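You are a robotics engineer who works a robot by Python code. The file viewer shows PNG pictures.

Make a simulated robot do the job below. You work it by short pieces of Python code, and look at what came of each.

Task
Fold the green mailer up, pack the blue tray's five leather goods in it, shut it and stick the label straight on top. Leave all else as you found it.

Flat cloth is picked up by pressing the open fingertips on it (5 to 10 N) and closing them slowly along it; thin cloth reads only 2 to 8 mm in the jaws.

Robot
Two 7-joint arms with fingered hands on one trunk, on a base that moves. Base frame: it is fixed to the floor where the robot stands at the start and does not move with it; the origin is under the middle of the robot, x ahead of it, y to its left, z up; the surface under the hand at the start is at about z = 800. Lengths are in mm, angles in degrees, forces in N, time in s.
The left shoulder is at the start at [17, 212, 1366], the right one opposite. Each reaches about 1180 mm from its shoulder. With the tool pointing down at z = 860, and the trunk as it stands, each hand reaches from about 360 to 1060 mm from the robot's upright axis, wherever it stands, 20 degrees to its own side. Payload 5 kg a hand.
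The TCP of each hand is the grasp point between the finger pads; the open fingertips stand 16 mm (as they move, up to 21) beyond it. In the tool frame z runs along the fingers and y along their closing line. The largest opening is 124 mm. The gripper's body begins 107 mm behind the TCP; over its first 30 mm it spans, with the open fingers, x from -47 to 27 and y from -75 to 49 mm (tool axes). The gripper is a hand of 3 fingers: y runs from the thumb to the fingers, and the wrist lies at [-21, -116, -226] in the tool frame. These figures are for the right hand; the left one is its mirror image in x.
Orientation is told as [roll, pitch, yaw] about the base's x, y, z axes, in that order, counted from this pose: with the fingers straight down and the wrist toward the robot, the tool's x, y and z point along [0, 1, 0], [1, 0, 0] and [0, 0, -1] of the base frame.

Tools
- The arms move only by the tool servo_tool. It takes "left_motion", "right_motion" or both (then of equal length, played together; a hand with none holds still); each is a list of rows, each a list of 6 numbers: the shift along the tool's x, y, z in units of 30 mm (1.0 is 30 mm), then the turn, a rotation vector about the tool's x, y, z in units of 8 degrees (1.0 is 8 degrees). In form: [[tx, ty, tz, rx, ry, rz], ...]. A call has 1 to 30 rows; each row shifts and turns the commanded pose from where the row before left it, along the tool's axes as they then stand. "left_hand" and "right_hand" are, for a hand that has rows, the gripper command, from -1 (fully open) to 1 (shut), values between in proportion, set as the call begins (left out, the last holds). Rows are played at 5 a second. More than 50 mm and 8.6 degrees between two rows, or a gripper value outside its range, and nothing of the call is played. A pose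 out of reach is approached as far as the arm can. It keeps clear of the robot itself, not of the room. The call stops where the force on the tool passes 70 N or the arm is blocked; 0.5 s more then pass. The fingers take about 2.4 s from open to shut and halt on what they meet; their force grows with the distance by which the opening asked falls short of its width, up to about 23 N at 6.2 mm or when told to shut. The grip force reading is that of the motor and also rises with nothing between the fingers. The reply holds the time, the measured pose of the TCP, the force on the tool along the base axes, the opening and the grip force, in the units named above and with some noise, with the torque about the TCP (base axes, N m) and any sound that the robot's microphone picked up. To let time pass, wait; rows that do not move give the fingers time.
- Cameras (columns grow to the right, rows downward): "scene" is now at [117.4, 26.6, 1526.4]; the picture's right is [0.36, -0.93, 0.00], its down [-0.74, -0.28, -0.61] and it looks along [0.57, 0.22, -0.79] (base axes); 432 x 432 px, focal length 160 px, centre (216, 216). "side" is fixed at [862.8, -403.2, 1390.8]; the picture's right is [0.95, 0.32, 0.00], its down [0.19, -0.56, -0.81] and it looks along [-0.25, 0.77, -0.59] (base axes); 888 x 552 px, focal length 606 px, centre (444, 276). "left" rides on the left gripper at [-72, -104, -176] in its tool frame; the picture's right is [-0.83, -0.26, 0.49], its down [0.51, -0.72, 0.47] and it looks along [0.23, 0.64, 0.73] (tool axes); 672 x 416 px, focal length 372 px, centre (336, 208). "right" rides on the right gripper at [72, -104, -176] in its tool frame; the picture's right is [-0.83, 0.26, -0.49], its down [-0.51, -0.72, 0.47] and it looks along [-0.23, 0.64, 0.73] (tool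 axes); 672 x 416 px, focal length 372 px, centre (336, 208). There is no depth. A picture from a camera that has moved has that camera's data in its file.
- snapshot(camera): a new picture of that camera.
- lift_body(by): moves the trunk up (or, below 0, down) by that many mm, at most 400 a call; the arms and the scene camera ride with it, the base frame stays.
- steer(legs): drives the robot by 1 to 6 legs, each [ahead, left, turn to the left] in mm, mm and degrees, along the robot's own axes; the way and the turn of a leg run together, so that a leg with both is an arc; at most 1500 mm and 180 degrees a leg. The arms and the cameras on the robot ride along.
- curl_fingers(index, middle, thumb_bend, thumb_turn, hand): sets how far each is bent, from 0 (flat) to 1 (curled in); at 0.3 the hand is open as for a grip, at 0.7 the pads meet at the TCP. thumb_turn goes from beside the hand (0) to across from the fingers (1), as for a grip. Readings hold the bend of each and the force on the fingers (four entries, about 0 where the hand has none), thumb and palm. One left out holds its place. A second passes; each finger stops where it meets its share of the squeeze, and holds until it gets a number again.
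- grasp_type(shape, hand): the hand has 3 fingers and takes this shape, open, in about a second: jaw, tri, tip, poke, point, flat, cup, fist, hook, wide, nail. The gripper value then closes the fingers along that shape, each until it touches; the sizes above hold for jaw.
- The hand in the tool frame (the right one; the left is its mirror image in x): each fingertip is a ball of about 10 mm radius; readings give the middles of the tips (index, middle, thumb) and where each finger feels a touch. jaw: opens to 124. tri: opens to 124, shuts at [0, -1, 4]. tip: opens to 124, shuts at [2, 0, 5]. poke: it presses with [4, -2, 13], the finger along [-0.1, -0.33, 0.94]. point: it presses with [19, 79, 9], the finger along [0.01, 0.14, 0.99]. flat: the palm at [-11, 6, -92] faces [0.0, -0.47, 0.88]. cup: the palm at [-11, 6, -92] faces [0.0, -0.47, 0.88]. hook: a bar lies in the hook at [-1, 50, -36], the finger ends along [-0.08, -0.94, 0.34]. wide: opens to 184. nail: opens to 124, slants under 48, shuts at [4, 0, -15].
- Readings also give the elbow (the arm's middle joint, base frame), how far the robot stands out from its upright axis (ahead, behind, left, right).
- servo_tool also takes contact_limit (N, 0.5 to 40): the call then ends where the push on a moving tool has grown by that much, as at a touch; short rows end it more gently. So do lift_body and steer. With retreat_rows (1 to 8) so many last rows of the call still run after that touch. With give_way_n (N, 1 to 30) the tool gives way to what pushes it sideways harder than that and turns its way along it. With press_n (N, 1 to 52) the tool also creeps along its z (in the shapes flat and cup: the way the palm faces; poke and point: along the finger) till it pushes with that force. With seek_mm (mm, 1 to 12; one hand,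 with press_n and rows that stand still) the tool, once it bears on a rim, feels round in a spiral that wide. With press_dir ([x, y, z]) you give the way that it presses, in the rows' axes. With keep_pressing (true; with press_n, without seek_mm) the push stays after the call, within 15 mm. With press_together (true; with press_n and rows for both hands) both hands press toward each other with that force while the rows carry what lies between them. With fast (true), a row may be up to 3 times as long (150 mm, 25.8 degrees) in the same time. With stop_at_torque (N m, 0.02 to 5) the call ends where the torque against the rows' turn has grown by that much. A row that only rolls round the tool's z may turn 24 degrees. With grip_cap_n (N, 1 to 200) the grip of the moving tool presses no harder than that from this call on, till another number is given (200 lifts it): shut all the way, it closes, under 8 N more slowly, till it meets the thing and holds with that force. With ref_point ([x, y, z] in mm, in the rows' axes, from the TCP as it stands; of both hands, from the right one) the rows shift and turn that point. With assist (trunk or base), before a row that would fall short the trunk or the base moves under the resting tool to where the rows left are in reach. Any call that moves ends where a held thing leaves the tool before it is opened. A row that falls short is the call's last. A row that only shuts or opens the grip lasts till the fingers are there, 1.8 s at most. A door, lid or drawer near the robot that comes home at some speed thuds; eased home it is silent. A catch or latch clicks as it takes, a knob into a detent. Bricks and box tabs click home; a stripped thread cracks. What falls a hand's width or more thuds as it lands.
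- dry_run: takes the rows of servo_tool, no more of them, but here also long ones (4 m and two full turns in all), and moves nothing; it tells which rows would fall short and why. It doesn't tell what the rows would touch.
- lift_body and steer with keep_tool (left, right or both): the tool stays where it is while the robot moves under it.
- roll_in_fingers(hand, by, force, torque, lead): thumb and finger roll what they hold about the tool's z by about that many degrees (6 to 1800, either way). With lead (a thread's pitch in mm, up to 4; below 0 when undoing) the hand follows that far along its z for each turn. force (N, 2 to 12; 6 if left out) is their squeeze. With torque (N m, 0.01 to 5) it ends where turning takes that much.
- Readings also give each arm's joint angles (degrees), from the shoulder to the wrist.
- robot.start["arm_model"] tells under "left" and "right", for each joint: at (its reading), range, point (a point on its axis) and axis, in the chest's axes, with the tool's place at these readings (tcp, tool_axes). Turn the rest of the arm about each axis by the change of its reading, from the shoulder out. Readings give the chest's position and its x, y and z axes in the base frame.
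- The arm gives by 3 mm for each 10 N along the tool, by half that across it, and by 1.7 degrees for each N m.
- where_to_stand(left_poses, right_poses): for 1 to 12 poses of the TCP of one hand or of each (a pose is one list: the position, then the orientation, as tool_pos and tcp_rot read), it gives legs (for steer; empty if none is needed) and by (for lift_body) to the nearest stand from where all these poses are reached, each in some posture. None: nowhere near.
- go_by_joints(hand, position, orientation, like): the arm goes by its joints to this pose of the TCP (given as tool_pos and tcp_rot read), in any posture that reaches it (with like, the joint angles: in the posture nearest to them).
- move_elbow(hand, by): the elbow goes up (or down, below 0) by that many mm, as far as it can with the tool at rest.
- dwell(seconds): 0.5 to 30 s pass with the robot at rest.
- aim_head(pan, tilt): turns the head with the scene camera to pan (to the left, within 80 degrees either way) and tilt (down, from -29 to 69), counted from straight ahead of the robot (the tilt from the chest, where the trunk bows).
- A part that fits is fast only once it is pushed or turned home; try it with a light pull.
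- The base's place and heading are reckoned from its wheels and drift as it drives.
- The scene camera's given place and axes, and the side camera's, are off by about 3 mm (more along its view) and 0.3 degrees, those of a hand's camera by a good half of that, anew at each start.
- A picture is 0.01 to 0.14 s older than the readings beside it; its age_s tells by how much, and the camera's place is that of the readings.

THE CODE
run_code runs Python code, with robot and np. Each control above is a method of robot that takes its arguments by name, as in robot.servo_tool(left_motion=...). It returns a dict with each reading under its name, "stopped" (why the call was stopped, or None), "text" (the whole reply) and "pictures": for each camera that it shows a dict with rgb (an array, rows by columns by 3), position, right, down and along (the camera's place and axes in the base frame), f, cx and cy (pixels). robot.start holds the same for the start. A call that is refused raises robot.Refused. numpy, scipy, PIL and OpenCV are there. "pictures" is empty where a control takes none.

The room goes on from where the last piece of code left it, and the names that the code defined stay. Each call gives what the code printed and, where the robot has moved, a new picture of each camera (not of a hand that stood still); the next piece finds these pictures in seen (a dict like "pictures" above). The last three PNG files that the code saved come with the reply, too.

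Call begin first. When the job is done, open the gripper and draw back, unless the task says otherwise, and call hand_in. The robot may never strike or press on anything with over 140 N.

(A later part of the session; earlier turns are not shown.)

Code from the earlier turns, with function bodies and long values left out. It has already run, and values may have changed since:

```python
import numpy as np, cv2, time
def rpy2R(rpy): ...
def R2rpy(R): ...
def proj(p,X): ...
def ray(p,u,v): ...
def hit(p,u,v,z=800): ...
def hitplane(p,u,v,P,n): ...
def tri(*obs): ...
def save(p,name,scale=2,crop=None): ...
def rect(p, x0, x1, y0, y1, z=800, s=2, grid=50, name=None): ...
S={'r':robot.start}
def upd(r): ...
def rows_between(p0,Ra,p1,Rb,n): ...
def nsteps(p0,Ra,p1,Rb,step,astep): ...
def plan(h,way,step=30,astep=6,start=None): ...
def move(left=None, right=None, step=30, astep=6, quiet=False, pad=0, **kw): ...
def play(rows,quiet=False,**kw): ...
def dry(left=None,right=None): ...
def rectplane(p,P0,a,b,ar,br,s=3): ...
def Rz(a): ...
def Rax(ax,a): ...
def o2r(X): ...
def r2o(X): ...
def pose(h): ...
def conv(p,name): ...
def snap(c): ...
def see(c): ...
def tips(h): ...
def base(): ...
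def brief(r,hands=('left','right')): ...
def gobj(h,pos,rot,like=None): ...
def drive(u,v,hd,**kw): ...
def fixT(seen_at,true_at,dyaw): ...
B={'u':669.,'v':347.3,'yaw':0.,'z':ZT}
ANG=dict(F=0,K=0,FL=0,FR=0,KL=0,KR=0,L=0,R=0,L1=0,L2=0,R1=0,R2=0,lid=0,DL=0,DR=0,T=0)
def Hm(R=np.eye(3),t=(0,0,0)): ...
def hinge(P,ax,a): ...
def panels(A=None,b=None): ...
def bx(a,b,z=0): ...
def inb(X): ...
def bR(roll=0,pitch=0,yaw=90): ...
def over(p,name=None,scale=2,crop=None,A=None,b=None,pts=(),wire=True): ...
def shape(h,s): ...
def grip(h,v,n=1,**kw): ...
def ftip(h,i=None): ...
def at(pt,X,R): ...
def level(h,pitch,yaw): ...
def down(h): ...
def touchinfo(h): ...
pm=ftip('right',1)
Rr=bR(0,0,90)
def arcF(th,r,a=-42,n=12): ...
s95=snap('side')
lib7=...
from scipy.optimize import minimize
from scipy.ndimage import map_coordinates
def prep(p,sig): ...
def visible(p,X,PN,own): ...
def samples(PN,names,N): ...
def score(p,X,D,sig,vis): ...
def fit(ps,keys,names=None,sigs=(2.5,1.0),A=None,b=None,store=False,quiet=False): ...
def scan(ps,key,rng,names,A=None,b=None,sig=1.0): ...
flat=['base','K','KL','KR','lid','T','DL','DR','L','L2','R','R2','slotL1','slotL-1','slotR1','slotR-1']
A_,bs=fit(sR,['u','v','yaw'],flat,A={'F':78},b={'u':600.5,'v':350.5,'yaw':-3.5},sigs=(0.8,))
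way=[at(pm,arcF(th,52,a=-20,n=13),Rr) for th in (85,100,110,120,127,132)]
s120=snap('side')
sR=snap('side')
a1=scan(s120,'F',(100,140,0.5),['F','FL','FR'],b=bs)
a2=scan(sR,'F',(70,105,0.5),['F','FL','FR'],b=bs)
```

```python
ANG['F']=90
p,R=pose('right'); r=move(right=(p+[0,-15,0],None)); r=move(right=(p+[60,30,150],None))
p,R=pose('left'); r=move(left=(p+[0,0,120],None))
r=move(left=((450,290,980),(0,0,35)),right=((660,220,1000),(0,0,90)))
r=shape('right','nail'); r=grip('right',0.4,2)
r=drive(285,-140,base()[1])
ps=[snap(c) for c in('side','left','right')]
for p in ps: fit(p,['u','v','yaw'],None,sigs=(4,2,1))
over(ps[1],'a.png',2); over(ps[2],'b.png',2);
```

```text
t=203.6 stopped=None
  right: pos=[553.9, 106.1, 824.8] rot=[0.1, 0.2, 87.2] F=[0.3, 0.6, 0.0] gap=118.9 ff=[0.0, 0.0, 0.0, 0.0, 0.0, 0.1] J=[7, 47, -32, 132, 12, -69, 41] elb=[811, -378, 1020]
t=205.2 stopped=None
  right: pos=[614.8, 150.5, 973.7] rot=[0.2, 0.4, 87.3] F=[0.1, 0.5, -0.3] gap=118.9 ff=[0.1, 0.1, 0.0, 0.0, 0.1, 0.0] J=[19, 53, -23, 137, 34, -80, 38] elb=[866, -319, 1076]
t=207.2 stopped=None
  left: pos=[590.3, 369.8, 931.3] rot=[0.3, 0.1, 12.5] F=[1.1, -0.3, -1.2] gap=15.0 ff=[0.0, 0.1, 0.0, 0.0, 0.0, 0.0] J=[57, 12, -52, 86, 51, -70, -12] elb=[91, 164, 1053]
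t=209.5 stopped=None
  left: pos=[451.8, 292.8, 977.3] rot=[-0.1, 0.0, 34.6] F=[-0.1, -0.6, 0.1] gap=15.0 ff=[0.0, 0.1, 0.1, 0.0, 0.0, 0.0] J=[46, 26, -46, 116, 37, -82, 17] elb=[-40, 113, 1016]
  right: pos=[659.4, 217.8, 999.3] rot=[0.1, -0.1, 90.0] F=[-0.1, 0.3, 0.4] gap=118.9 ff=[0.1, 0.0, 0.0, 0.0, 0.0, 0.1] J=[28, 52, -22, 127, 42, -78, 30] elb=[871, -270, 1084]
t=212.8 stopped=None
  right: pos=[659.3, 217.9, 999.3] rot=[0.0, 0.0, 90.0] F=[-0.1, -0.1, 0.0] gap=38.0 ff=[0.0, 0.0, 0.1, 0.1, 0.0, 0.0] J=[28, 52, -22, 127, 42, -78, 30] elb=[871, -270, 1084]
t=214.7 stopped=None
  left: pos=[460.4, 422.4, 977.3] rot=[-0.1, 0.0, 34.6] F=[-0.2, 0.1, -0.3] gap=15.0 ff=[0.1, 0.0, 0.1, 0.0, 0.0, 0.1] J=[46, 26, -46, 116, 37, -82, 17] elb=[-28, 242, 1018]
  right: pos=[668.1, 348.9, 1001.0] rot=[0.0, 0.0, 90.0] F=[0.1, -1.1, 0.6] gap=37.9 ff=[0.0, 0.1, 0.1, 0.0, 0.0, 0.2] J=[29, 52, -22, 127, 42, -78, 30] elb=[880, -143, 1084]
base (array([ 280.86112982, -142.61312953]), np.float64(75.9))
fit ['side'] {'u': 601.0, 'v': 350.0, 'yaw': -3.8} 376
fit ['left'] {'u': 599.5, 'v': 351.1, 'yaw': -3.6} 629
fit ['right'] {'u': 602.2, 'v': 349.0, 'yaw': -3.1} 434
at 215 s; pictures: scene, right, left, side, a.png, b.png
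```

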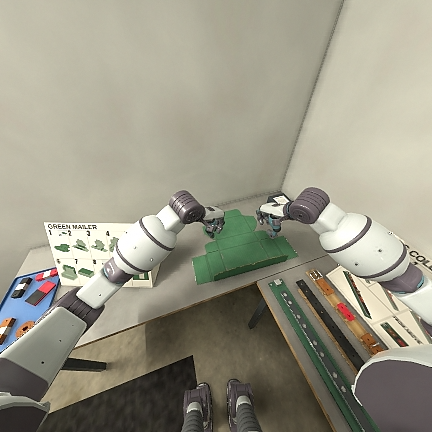

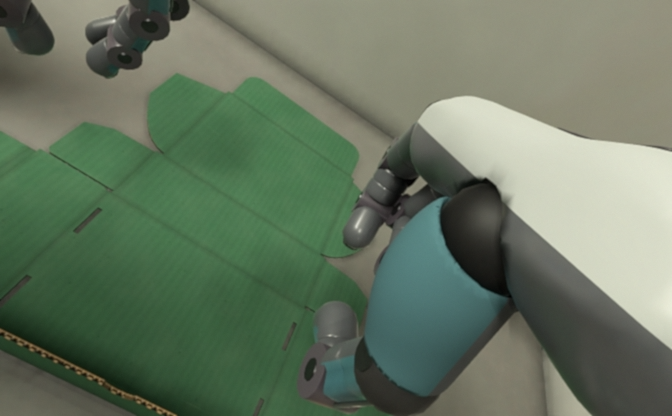

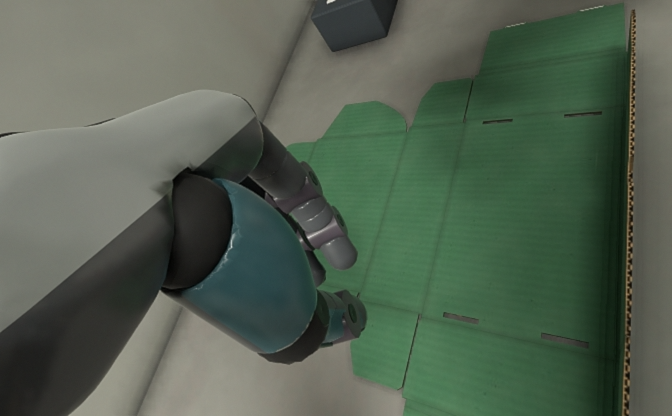

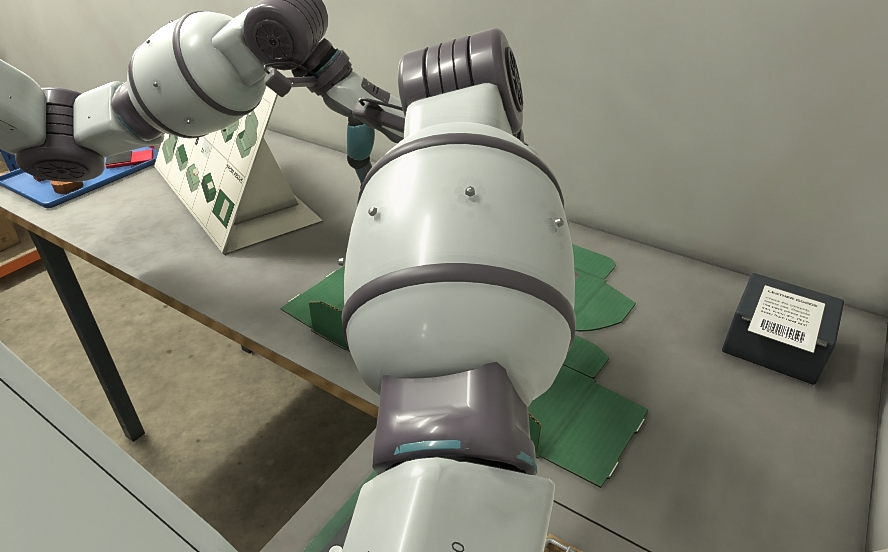

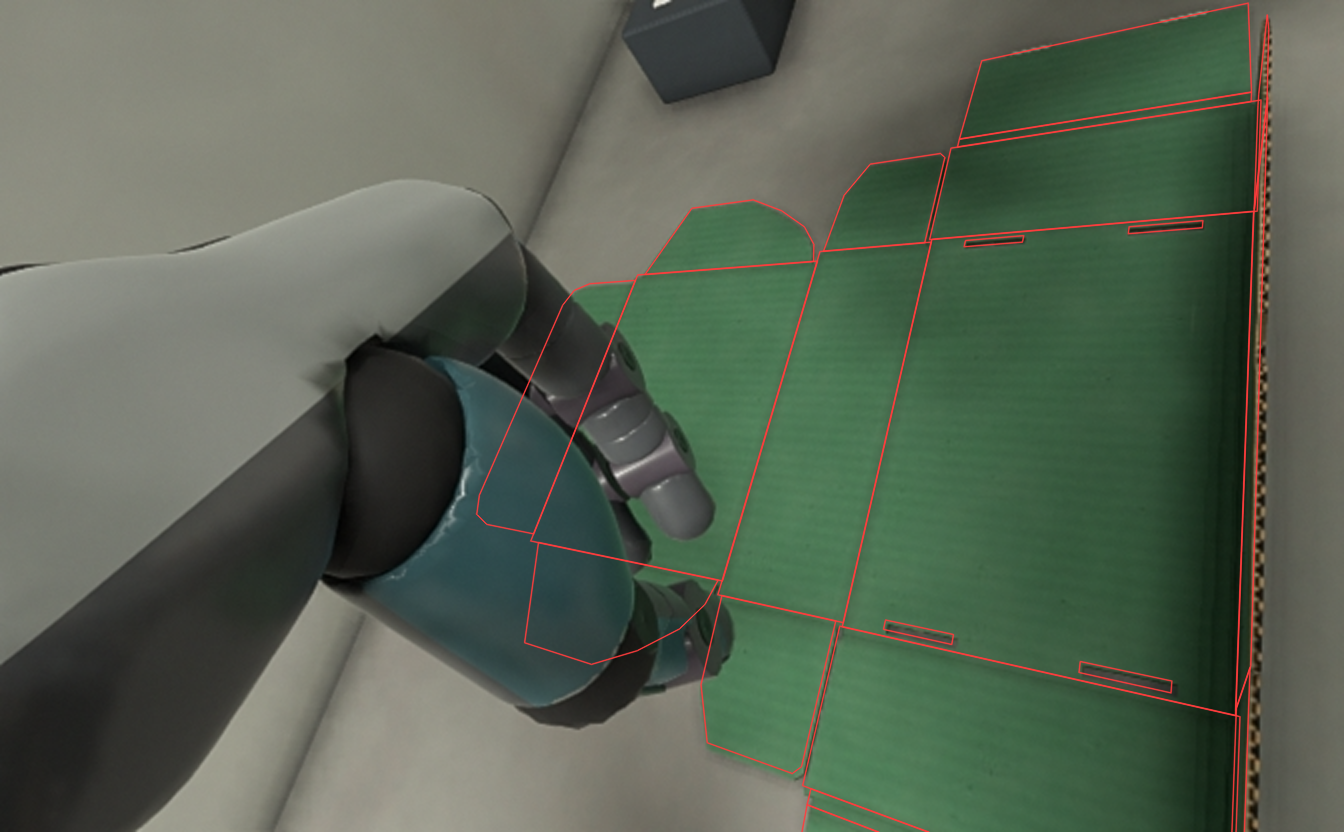

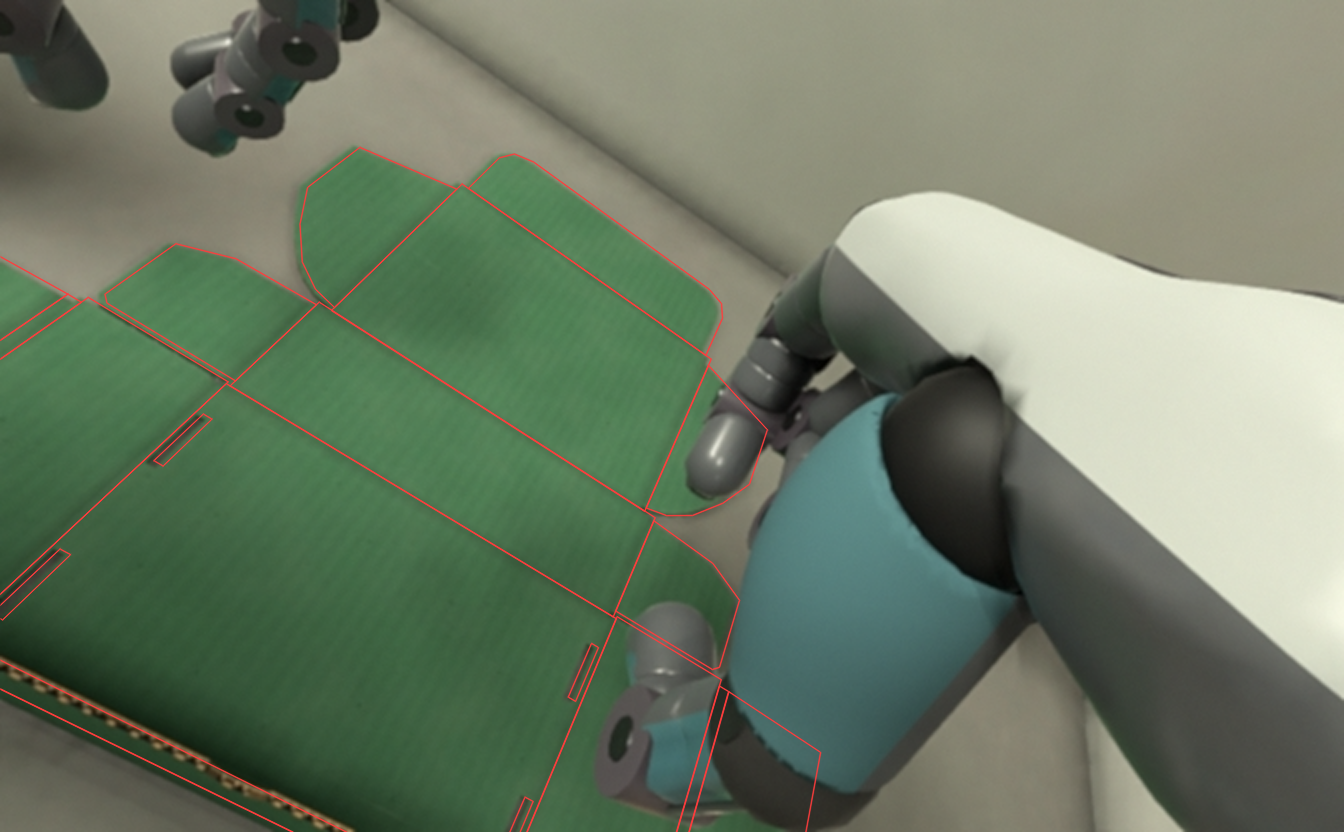

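```python
lib8 = r'''
def quad(a,b,c,d,n=16):
    a,b,c,d=map(np.array,(a,b,c,d)); t=np.linspace(0,1,n)[:,None,None]; s=np.linspace(0,1,n)[None,:,None]
    return ((a*(1-s)+b*s)*(1-t)+(d*(1-s)+c*s)*t).reshape(-1,3)
OBS={'card':np.vstack([quad((-259,508,800),(138,345,800),(196,488,1066),(-200,650,1066)),quad((-259,508,800),(138,345,800),(212,520,800),(-185,685,800))]),
     'dog':quad((920,125,800),(920,-300,800),(1075,-300,1066),(1065,127,1066)),
     'disp':np.vstack([quad((922,560,z),(1042,560,z),(1042,690,z),(922,690,z),6) for z in(800,850,900)]),
     'wall':quad((-300,779,800),(1115,779,800),(1115,779,1500),(-300,779,1500),50),
     'wall2':quad((1115,779,800),(1115,-700,800),(1115,-700,1500),(1115,779,1500),50),
     'bench2':quad((600,200,850),(920,200,850),(920,-800,850),(600,-800,850),30)}
def armpts(h,pR=None,elbow=None):
    p,R=pR or pose(h); sx=1 if h=='right' else -1
    e=o2r(S['r'][h+'_elbow']) if elbow is None else elbow; w=p+R@np.array([-21*sx,-116,-226.])
    return [(e,95,'elbow'),(e*.7+w*.3,80,'fore'),(e*.45+w*.55,95,'fore'),(e*.2+w*.8,70,'fore'),(w,75,'wrist'),(p+R@np.array([72*sx,-104,-176.]),30,'cam'),(p+R@np.array([-5*sx,-50,-150.]),45,'palm'),(p+R@np.array([0,25,-105.]),35,'knuck')]
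def clear(h,pR=None,lim=90):
    out=[]
    for n,P in OBS.items():
        d,nm=min((np.linalg.norm(P-c,axis=1).min()-r,nm) for c,r,nm in armpts(h,pR))
        if d<lim: out.append(f'{nm}-{n}:{d:.0f}')
    return out
_brief=brief
def brief(r,hands=('left','right')):
    _brief(r,hands)
    for h in hands:
        c=clear(h)
        if c: print('   near',h,c)
def lean(R,ax,a): return Rax(Rz(B['yaw'])@np.array(ax,float),a)@R
def hold(h,X,R,n=14,above=40):
    T=ftip(h); i=int(np.argmin((T@R.T)[:,2])); 
    move(**{h:at(T[i],np.array(X)+[0,0,above],R)},quiet=True)
    r=move(**{h:at(T[i],np.array(X)+[0,0,0],R)},step=3,contact_limit=2.5,quiet=True)
    r=play({h:[[0]*6]*7},press_n=n,press_dir=down(h),keep_pressing=True); touchinfo(h); return r
'''
open('lib8.py','w').write(lib8); exec(lib8)
B.update(u=601,v=350,yaw=-3.5)
Rl=lean(bR(0,0,15),(1,0,0),28)
r=move(left=(bx(-40,10,130),Rl))
r=hold('left',bx(-25,0,0),Rl,n=14,above=45)
r=move(right=(bx(40,250,130),bR(0,8,90)))
```

```text
t=216.5 stopped=None
  left: pos=[562.8, 362.3, 935.3] rot=[27.4, -7.0, 10.0] F=[-0.4, 0.3, 0.2] gap=15.0 ff=[0.0, 0.0, 0.0, 0.1, 0.0, 0.0] J=[46, 21, -64, 118, 12, -70, 2] elb=[14, 228, 1000]
t=222.2 stopped=None
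  left: pos=[558.1, 353.5, 821.7] rot=[27.0, -7.0, 9.8] F=[-1.5, -1.7, 12.7] gap=14.9 ff=[0.3, 0.0, 0.0, 0.1, 13.1, 0.0] J=[39, 22, -67, 110, 6, -58, 3] elb=[-1, 188, 968]
  tips [[576.5, 350.7, 815.0], [571.8, 371.5, 825.8], [540.5, 353.8, 816.7]] touch [([580.2, 351.6, 803.3], [-5.2, 2.3, 10.9]), None, ([536.7, 354.9, 803.8], [-4.1, -5.1, 11.8])]
t=225.2 stopped=None
  right: pos=[658.2, 599.8, 934.0] rot=[0.3, 8.0, 86.6] F=[0.6, -0.0, -0.4] gap=37.9 ff=[0.0, 0.0, 0.0, 0.0, 0.0, 0.1] J=[55, 27, -36, 83, 36, -79, 18] elb=[764, 92, 1070]
at 225 s; pictures: scene, right, left, side
```

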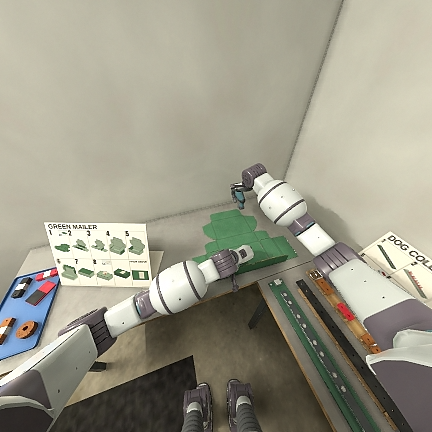

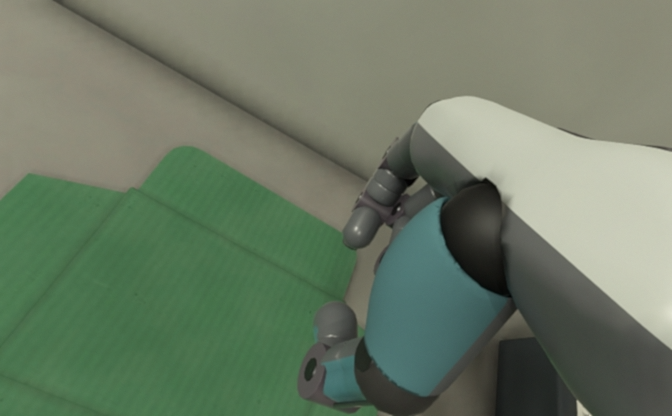

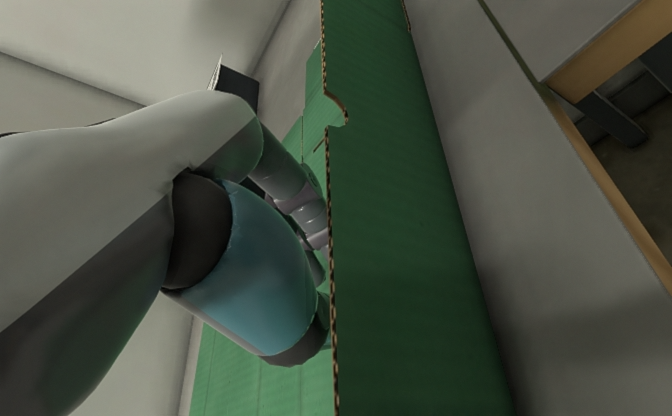

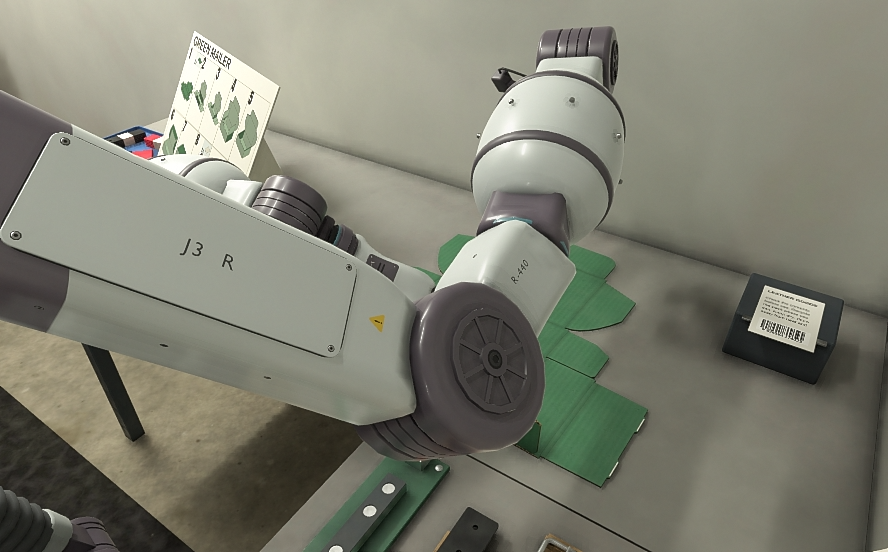

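```python
fit(see('right'),['u','v','yaw'],['lid','T','DL'],sigs=(2,1))
pi_=ftip('right',0); Rn=bR(0,8,90)
r=move(right=at(pi_,bx(25,370,60),Rn),step=20)
r=move(right=at(pi_,bx(25,378,25),Rn),step=6,contact_limit=3)
r=move(right=at(pi_,bx(25,378,0),Rn),step=2,contact_limit=2)
r=play({'right':[[0]*6]*5},press_n=2.5,press_dir=down('right')); touchinfo('right')
print(inb(tips('right')).round(1))
over(snap('right'),'a.png',4,crop=(150,100,450,380));
```

```text
fit ['right'] {'u': 594.6, 'v': 349.2, 'yaw': -4.0} 120
t=227.1 stopped=None
  right: pos=[648.0, 686.7, 850.2] rot=[-0.3, 8.0, 86.7] F=[-0.6, 0.4, -0.1] gap=37.9 ff=[0.0, 0.0, 0.1, 0.1, 0.1, 0.1] J=[60, 16, -39, 57, 33, -66, 11] elb=[693, 164, 1085]
   near right ['knuck-wall:18']
t=228.9 stopped=None
  right: pos=[651.8, 694.6, 818.8] rot=[-0.1, 7.9, 86.1] F=[-0.2, -0.1, -0.5] gap=37.9 ff=[0.0, 0.0, 0.0, 0.0, 0.1, 0.1] J=[61, 14, -39, 51, 33, -61, 9] elb=[678, 166, 1085]
   near right ['knuck-wall:11']
t=232.0 stopped=stopped in row 13 (right hand): the force on the tool changed by as much as was asked; the commanded pose now lies on the row's line, as far along as the tool got
  right: pos=[650.4, 696.4, 799.7] rot=[0.1, 7.8, 86.7] F=[0.4, 1.0, 1.3] gap=36.6 ff=[1.6, 0.0, 0.0, 0.0, 0.0, 0.0] J=[61, 13, -39, 48, 33, -59, 8] elb=[671, 170, 1084]
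   near right ['knuck-wall:9']
t=233.2 stopped=None
  right: pos=[650.1, 694.5, 799.1] rot=[0.1, 7.8, 86.7] F=[-0.3, 0.2, 2.0] gap=37.3 ff=[2.9, 0.0, 0.1, 0.0, 0.1, 0.1] J=[60, 13, -39, 48, 33, -59, 8] elb=[672, 170, 1083]
   near right ['knuck-wall:11']
  tips [[648.0, 725.1, 810.6], [663.3, 698.0, 856.3], [645.8, 668.1, 820.0]] touch [([643.7, 724.8, 800.2], [4.2, 0.8, 10.4]), None, None]
[[ 24.  377.3   7.6]
 [ 40.9 351.1  53.3]
 [ 25.3 320.3  17. ]]
at 233 s; pictures: scene, right, side, a.png
```

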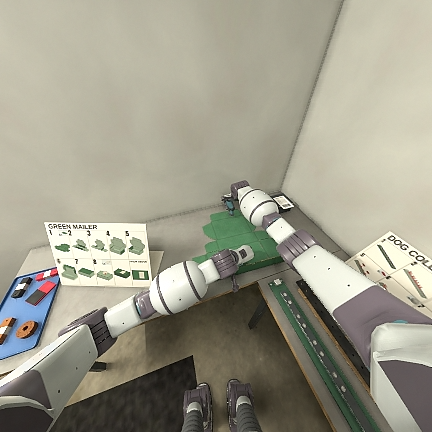

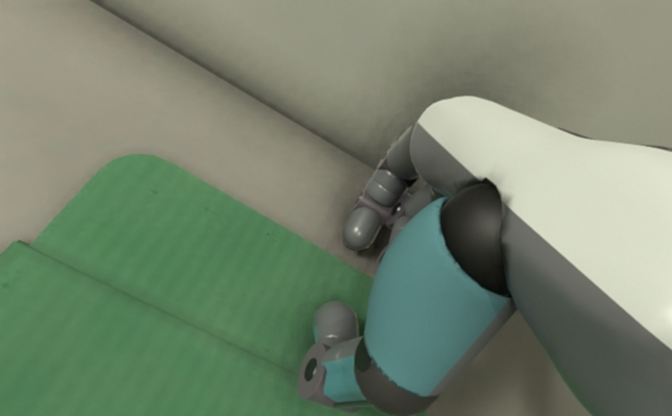

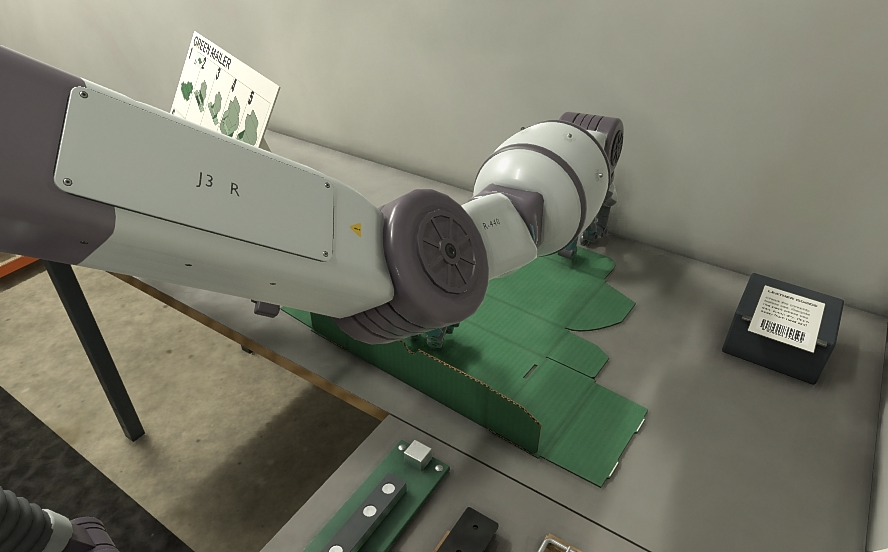

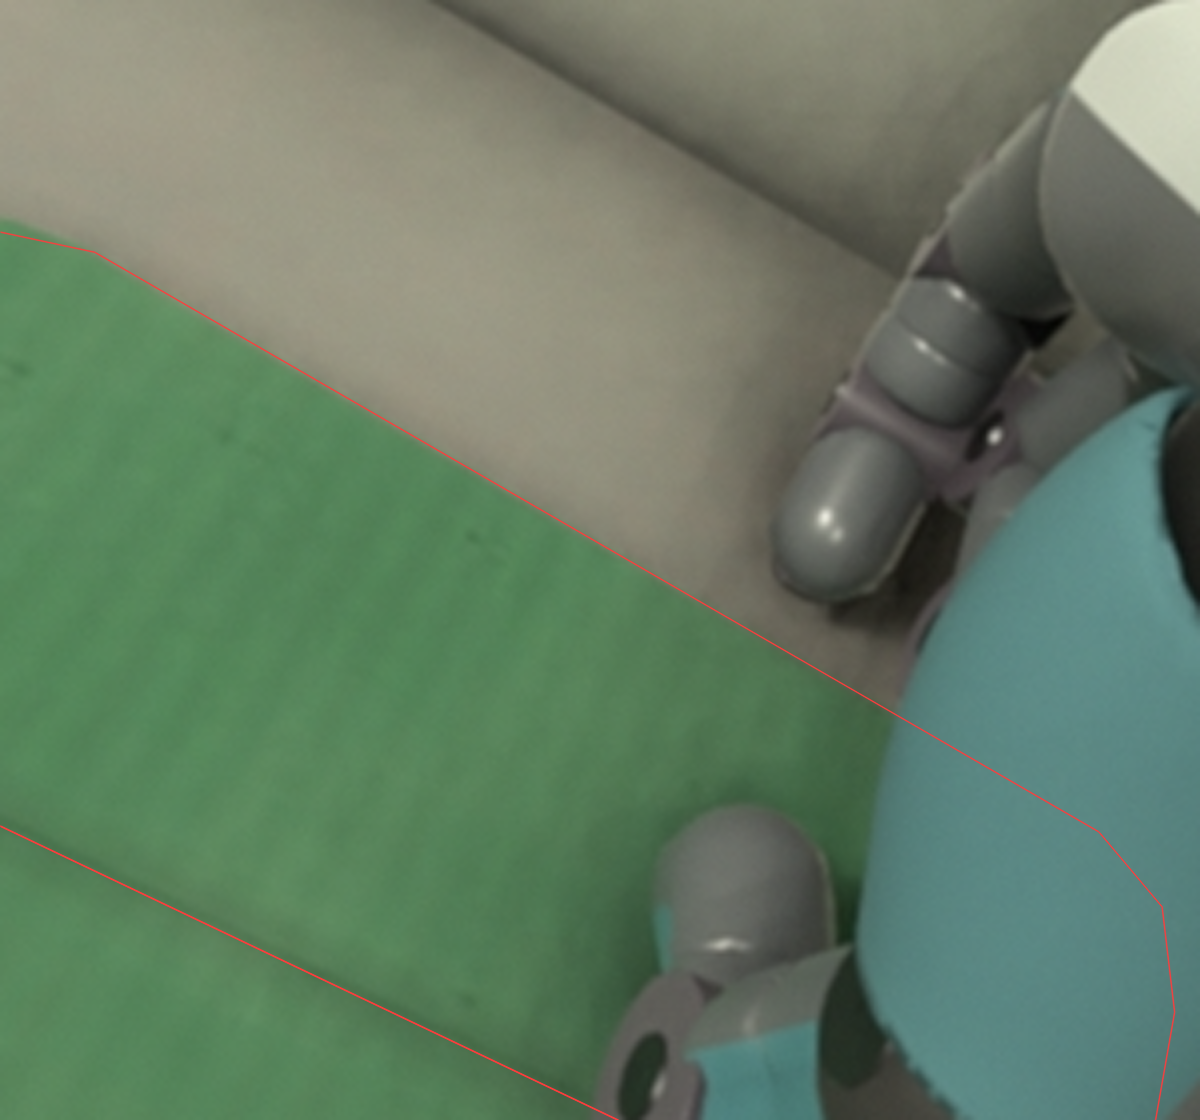

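```python
for i in range(9):
    p,R=pose('right'); d=Rz(B['yaw'])@np.array([0,-3,0.])
    r=play({'right':plan('right',[(p+d,None,2)])+[[0]*6]*2},press_n=2.5,press_dir=down('right'),quiet=True)
    t=r.get('right_touch'); 
    print(inb(tips('right')[0]).round(1),(S['TR']@r['right_mean force']).round(1),r['right_finger forces'],None if not t or t[0] is None else (np.array(t[0])-ftip('right',0)).round(1), r['left_ft_force'])
over(snap('right'),'a.png',4,crop=(150,100,450,380));
```

```text
[ 24.5 376.2   7.3] [0.  1.  2.2] [2.2, 0.0, 0.0, 0.0, 0.1, 0.1] [ 4.4 -4.9  9.5] [-2.7, 0.2, 14.4]
[ 24.  370.7   7. ] [-0.4  0.4  1.5] [2.1, 0.1, 0.0, 0.1, 0.1, 0.0] [ 4.1  1.2 10.3] [-2.0, -0.2, 13.8]
[ 23.4 368.1   6.7] [0.2 0.7 2.7] [3.2, 0.0, 0.0, 0.0, 0.0, 0.1] [ 3.2  0.3 11. ] [-2.0, 1.3, 13.5]
[ 23.6 369.8   5.1] [-0.1  2.5  3.8] [5.2, 0.0, 0.1, 0.0, 0.0, 0.0] [ 0.  -6.2  9.3] [-2.0, 0.0, 15.5]
[ 23.9 367.5   6.9] [1.2 7.2 2. ] [9.9, 0.0, 0.1, 0.0, 0.0, 0.0] [-3.1 -6.1  8.7] [-2.3, 0.1, 15.4]
[ 25.6 360.6   7.4] [2.6 7.9 1.5] [10.4, 0.0, 0.0, 0.0, 0.1, 0.0] [-4.1 -3.9 10. ] [-2.3, -2.2, 14.3]
[ 23.  357.7   7. ] [1.4 8.  3.1] [8.8, 0.0, 0.0, 0.1, 0.0, 0.1] [-2.3 -4.6  9.5] [-1.4, -3.9, 13.7]
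[ 25.4 357.3   4.8] [ 2.1 10.2  3.2] [11.7, 0.0, 0.1, 0.1, 0.1, 0.0] [-1.3 -4.7  8.5] [-2.8, -4.6, 13.3]
[ 25.4 351.    8.1] [1.8 8.4 2.7] [8.8, 0.1, 0.0, 0.0, 0.0, 0.0] [ 1.3 -5.1  9.3] [-2.0, -3.1, 13.7]
at 244 s; pictures: scene, right, side, a.png
```

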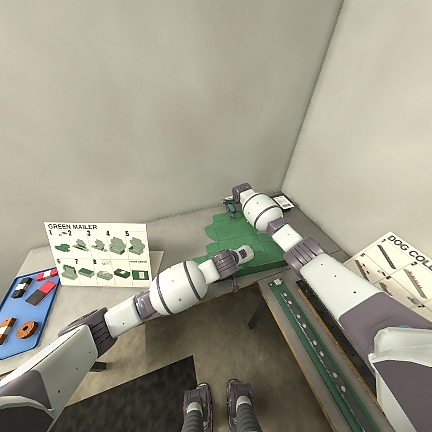

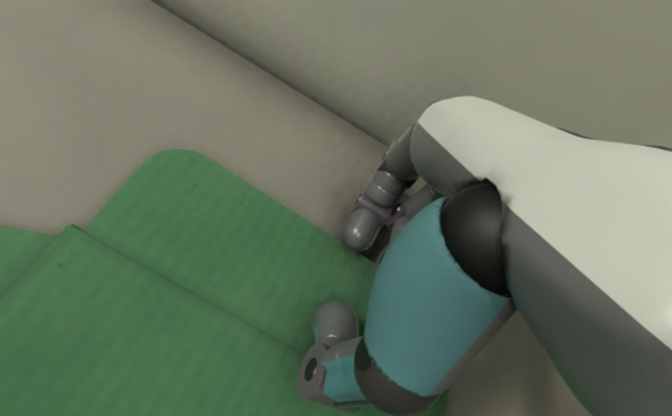

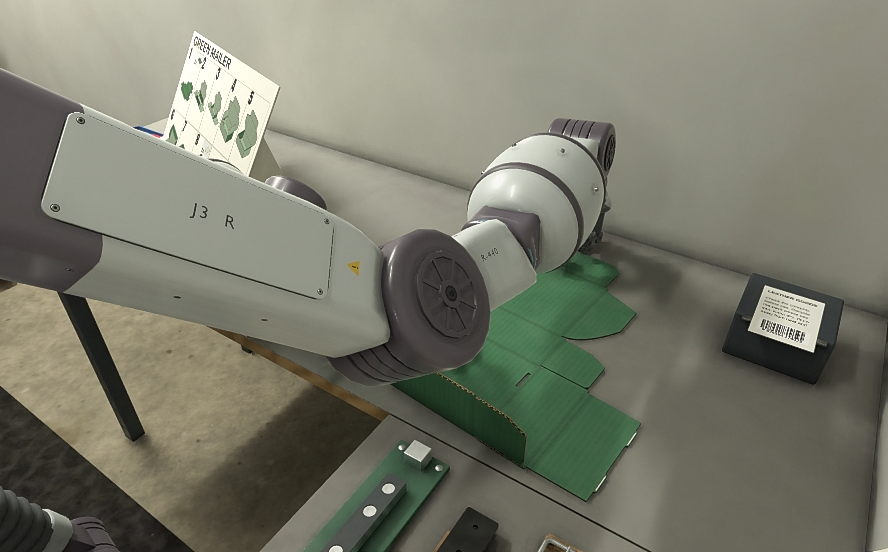

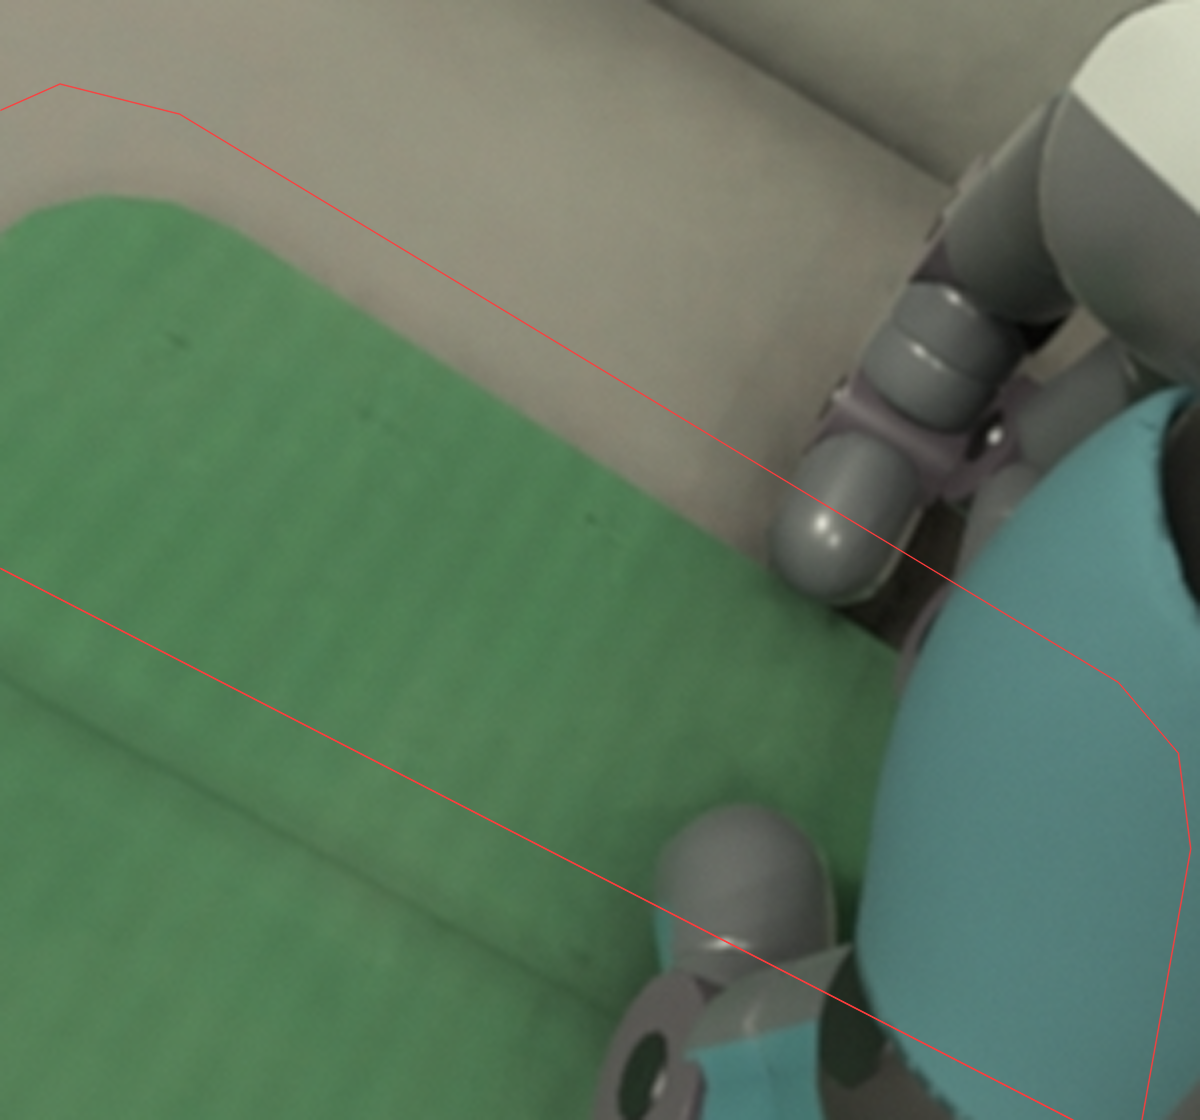

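```python
def st(h='right',i=0):
    r=S['r']; t=r.get(h+'_touch')
    print(inb(tips(h)[i]).round(1),(S['TR']@r.get(h+'_mean force',r[h+'_ft_force'])).round(1),r[h+'_finger forces'],None if not t or t[i] is None else (np.array(t[i])-ftip(h,i)).round(1), r['stopped'])
def rel(h,d,n=2,pad=2,rot=None,**kw):
    rows=plan(h,[(pose(h)[0]+Rz(B['yaw'])@np.array(d,float),rot,n)])+[[0]*6]*pad
    return play({h:rows},quiet=True,**kw)
for d in [(0,1,3),(0,0,4),(0,0,5),(0,-0.5,6)]:
    rel('right',d); st()
s=snap('side'); save(s,'b.png',4,crop=(480,150,700,420))
save(snap('right'),'a.png',4,crop=(150,100,450,380));
```

```text
[ 24.8 350.1   8.6] [1.1 4.3 0. ] [4.4, 0.0, 0.0, 0.0, 0.1, 0.0] [-1.8 -5.4  9.1] None
[ 25.4 350.7  11.5] [ 0.9  3.3 -0.1] [3.2, 0.0, 0.1, 0.1, 0.1, 0.0] [ 0.2 -4.   9. ] None
[ 24.5 352.2  17.6] [ 0.7  2.1 -0.4] [2.6, 0.1, 0.0, 0.0, 0.1, 0.0] [ 0.2 -5.8 10.8] None
[ 23.9 351.5  21. ] [ 0.6  2.7 -0. ] [2.8, 0.1, 0.0, 0.0, 0.1, 0.0] [ 2.9 -5.4 11.4] None
at 248 s; pictures: scene, right, side, b.png, a.png
```

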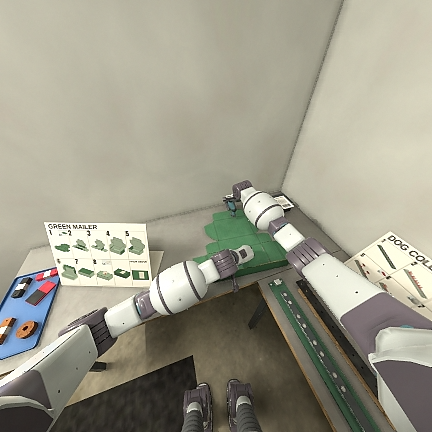

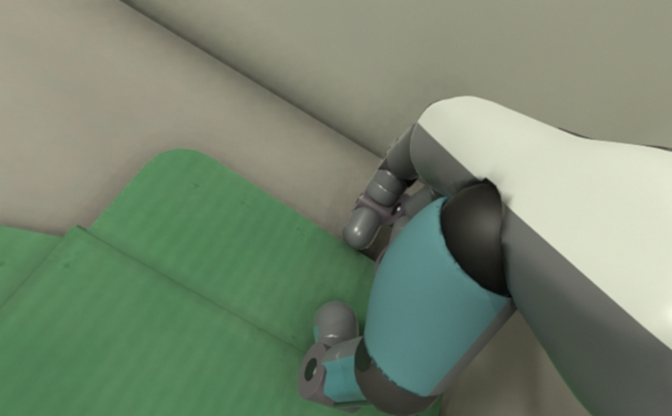

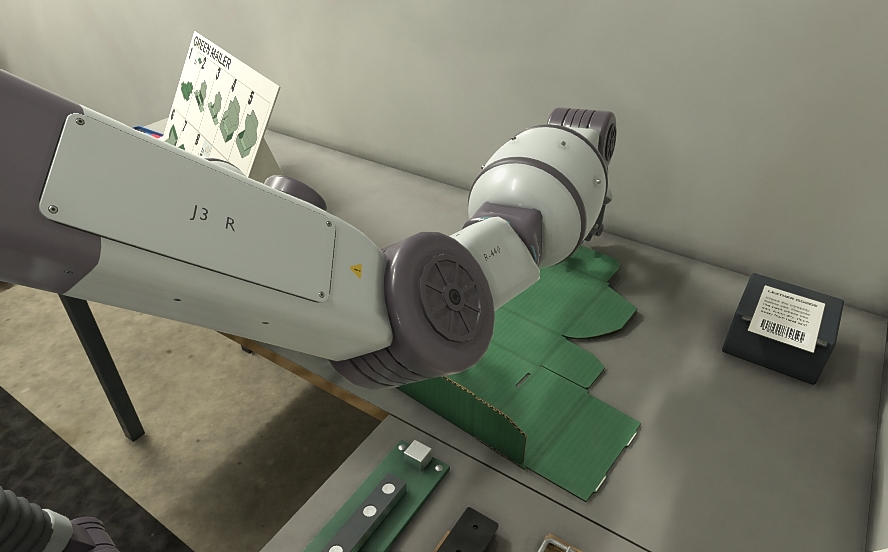

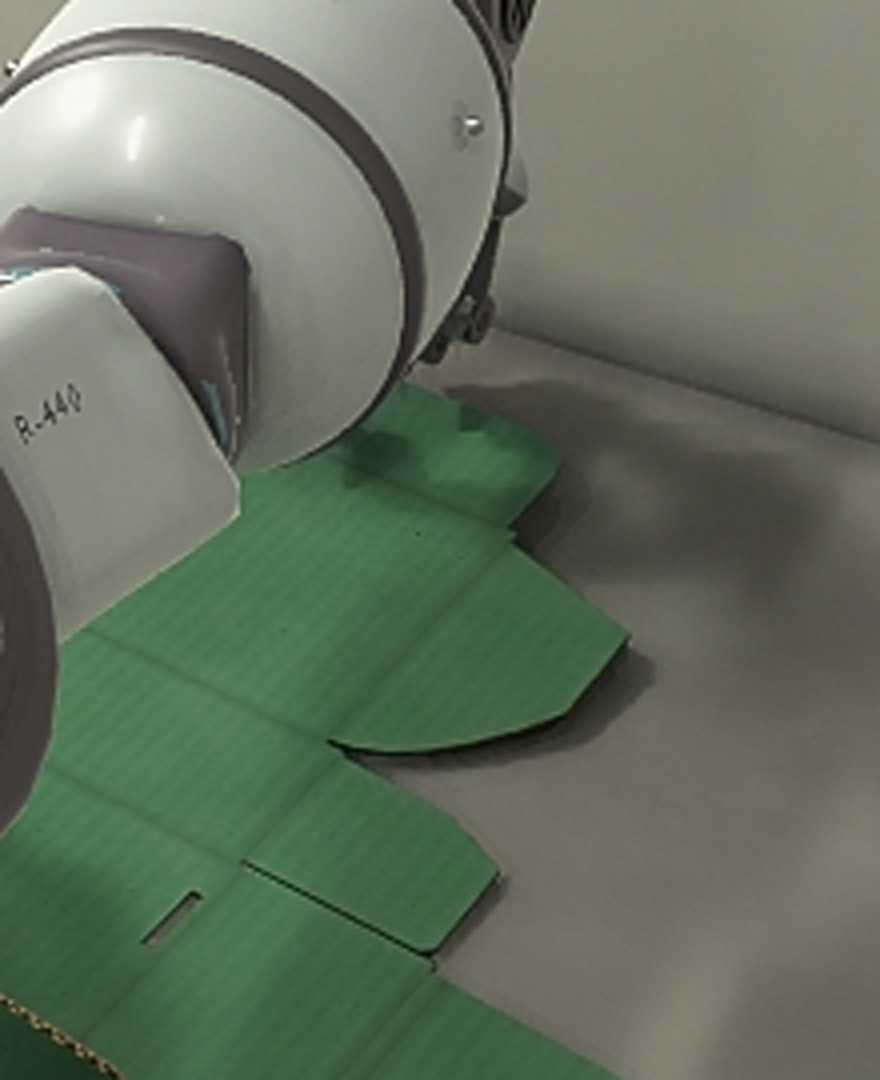

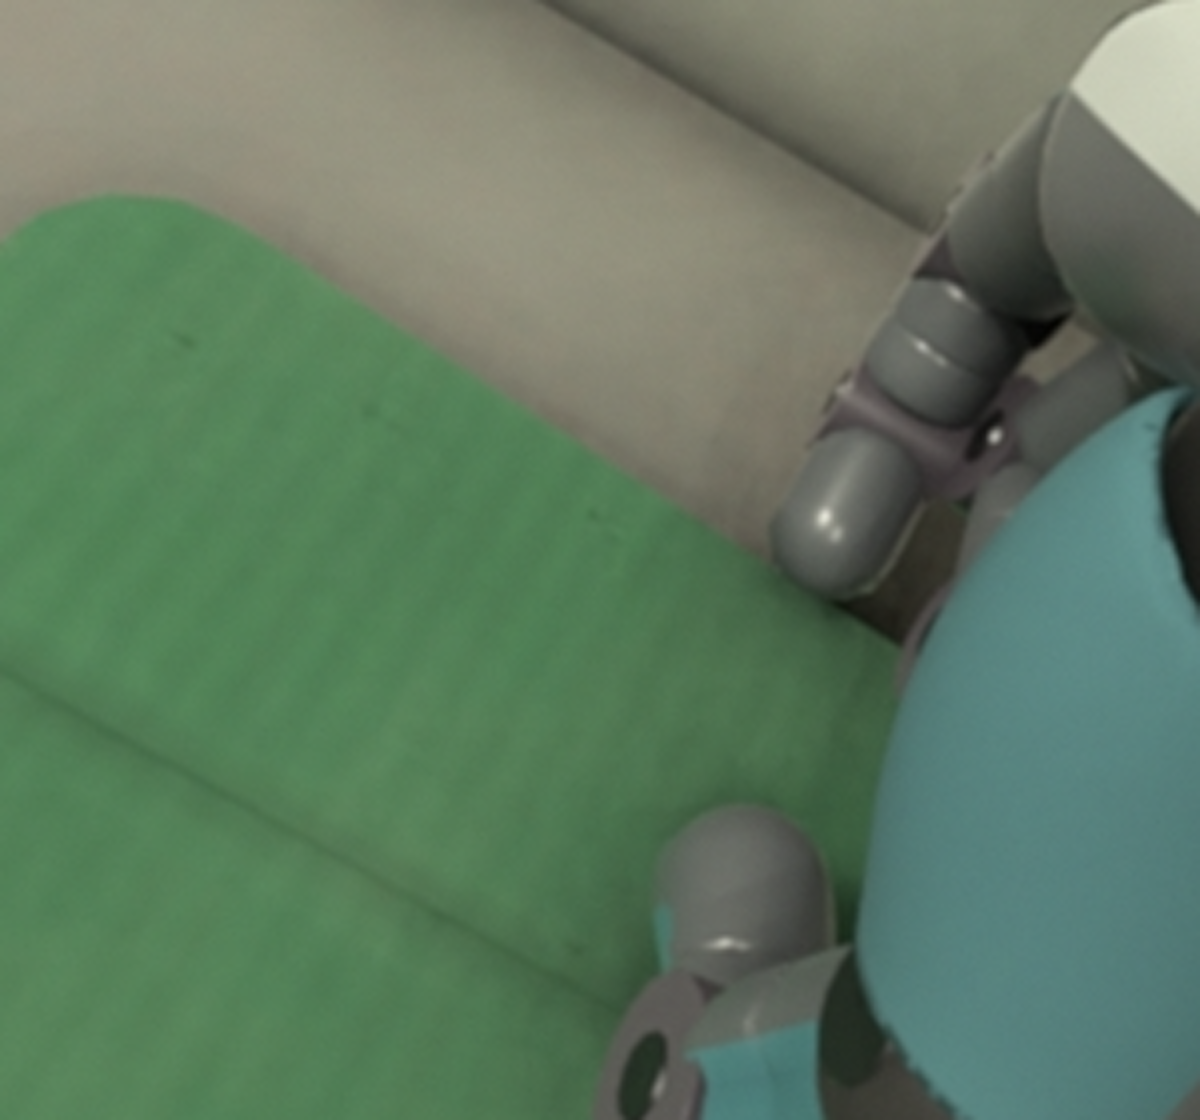

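```python
s=snap('side'); best=None
for yw in(-5,-7,-9):
    A_,b_=fit(s,['u','v','yaw'],['base','R','R2','slotR1','slotR-1','F','FR','KR'],b={'u':592,'v':335,'yaw':yw},A={'K':3},sigs=(3,1.5,0.8))
B.update(u=b_['u'],v=b_['v'],yaw=b_['yaw'])
over(s,'a.png',3,crop=(350,200,700,520),A={'K':2.5})
print(inb(tips('right')[0]))
```

```text
fit ['side'] {'u': 597.7, 'v': 334.7, 'yaw': -5.4} 286
fit ['side'] {'u': 597.7, 'v': 334.7, 'yaw': -5.4} 286
fit ['side'] {'u': 597.7, 'v': 334.7, 'yaw': -5.4} 286
[ 13.82482509 367.66627618  20.96467279]
at 248 s; pictures: a.png
```

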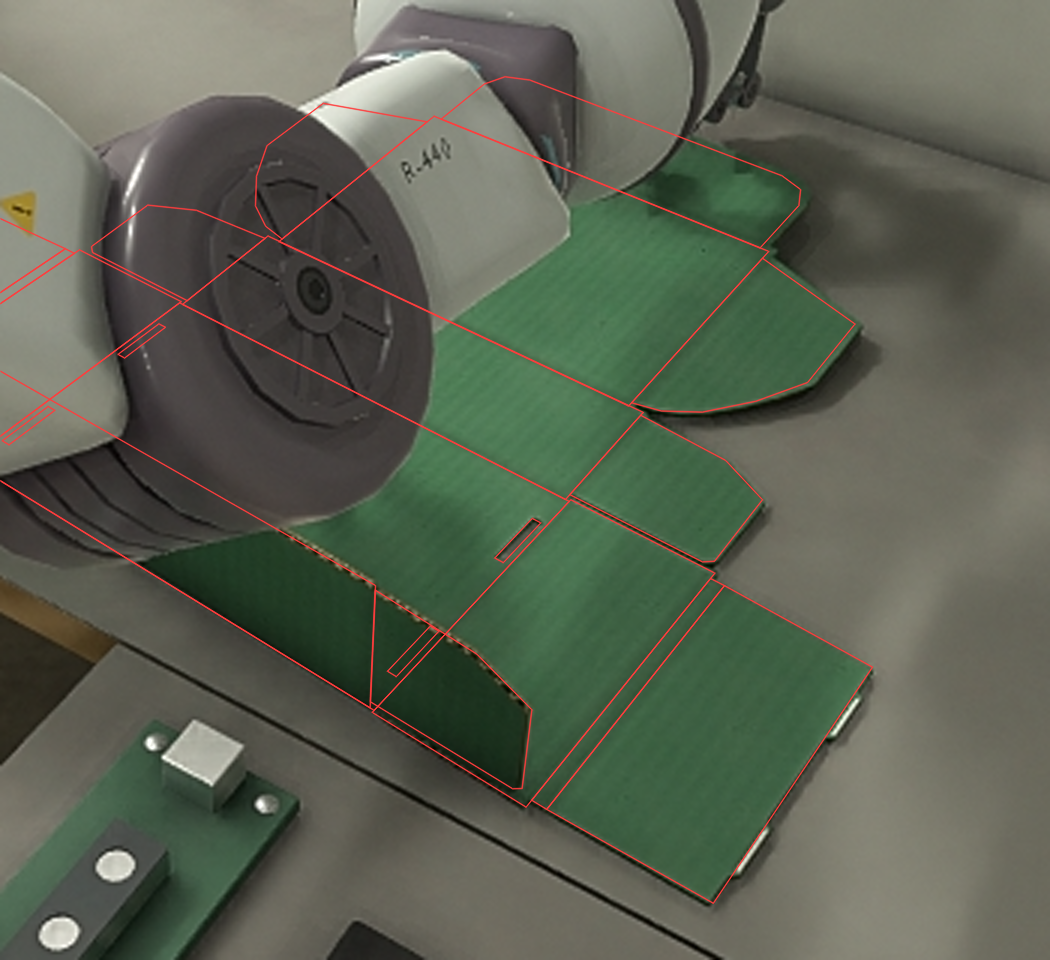

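```python
nail=ftip('right',0)+[0,-5.4,10]
def polK(X):
    q=inb(X); return np.hypot(q[1]-75.7,q[2]+1.5),np.degrees(np.arctan2(q[2]+1.5,q[1]-75.7)),q[0]
def arcK(ph,r,a): t=np.radians(ph); return bx(a,75.7+r*np.cos(t),r*np.sin(t)-1.5)
def nailpos(h='right'): p,R=pose(h); return p+R@nail
Rn=pose('right')[1]
for ph in (7,12,17,22,27):
    r0,p0_,a0=polK(nailpos()); R=pose('right')[1]; t=np.radians((ph+p0_)/2)
    din=Rz(B['yaw'])@np.array([0,-np.cos(t),-np.sin(t)])
    rows=plan('right',[at(nail,arcK(ph,r0-0.3,a0),R)],step=4)+[[0]*6]*2
    r=play({'right':rows},press_n=2.2,press_dir=[float(x) for x in R.T@din],quiet=True)
    print(np.round(polK(nailpos()),1),end=' '); st()
    if r['right_finger forces'][0]<0.3 or r['stopped']: break
s=snap('side'); save(s,'b.png',4,crop=(480,100,700,420))
```

```text
[285.2   7.1  15. ] [ 15.8 364.6  43.8] [ 0.2  1.6 -0.4] [2.3, 0.1, 0.0, 0.0, 0.0, 0.0] [ 4.6 -5.8 11. ] None
[284.1  12.2  14.1] [ 14.5 358.5  67.1] [ 0.4 -0.1 -0.3] [0.0, 0.0, 0.1, 0.0, 0.0, 0.0] None None
at 252 s; pictures: scene, right, side, b.png
```

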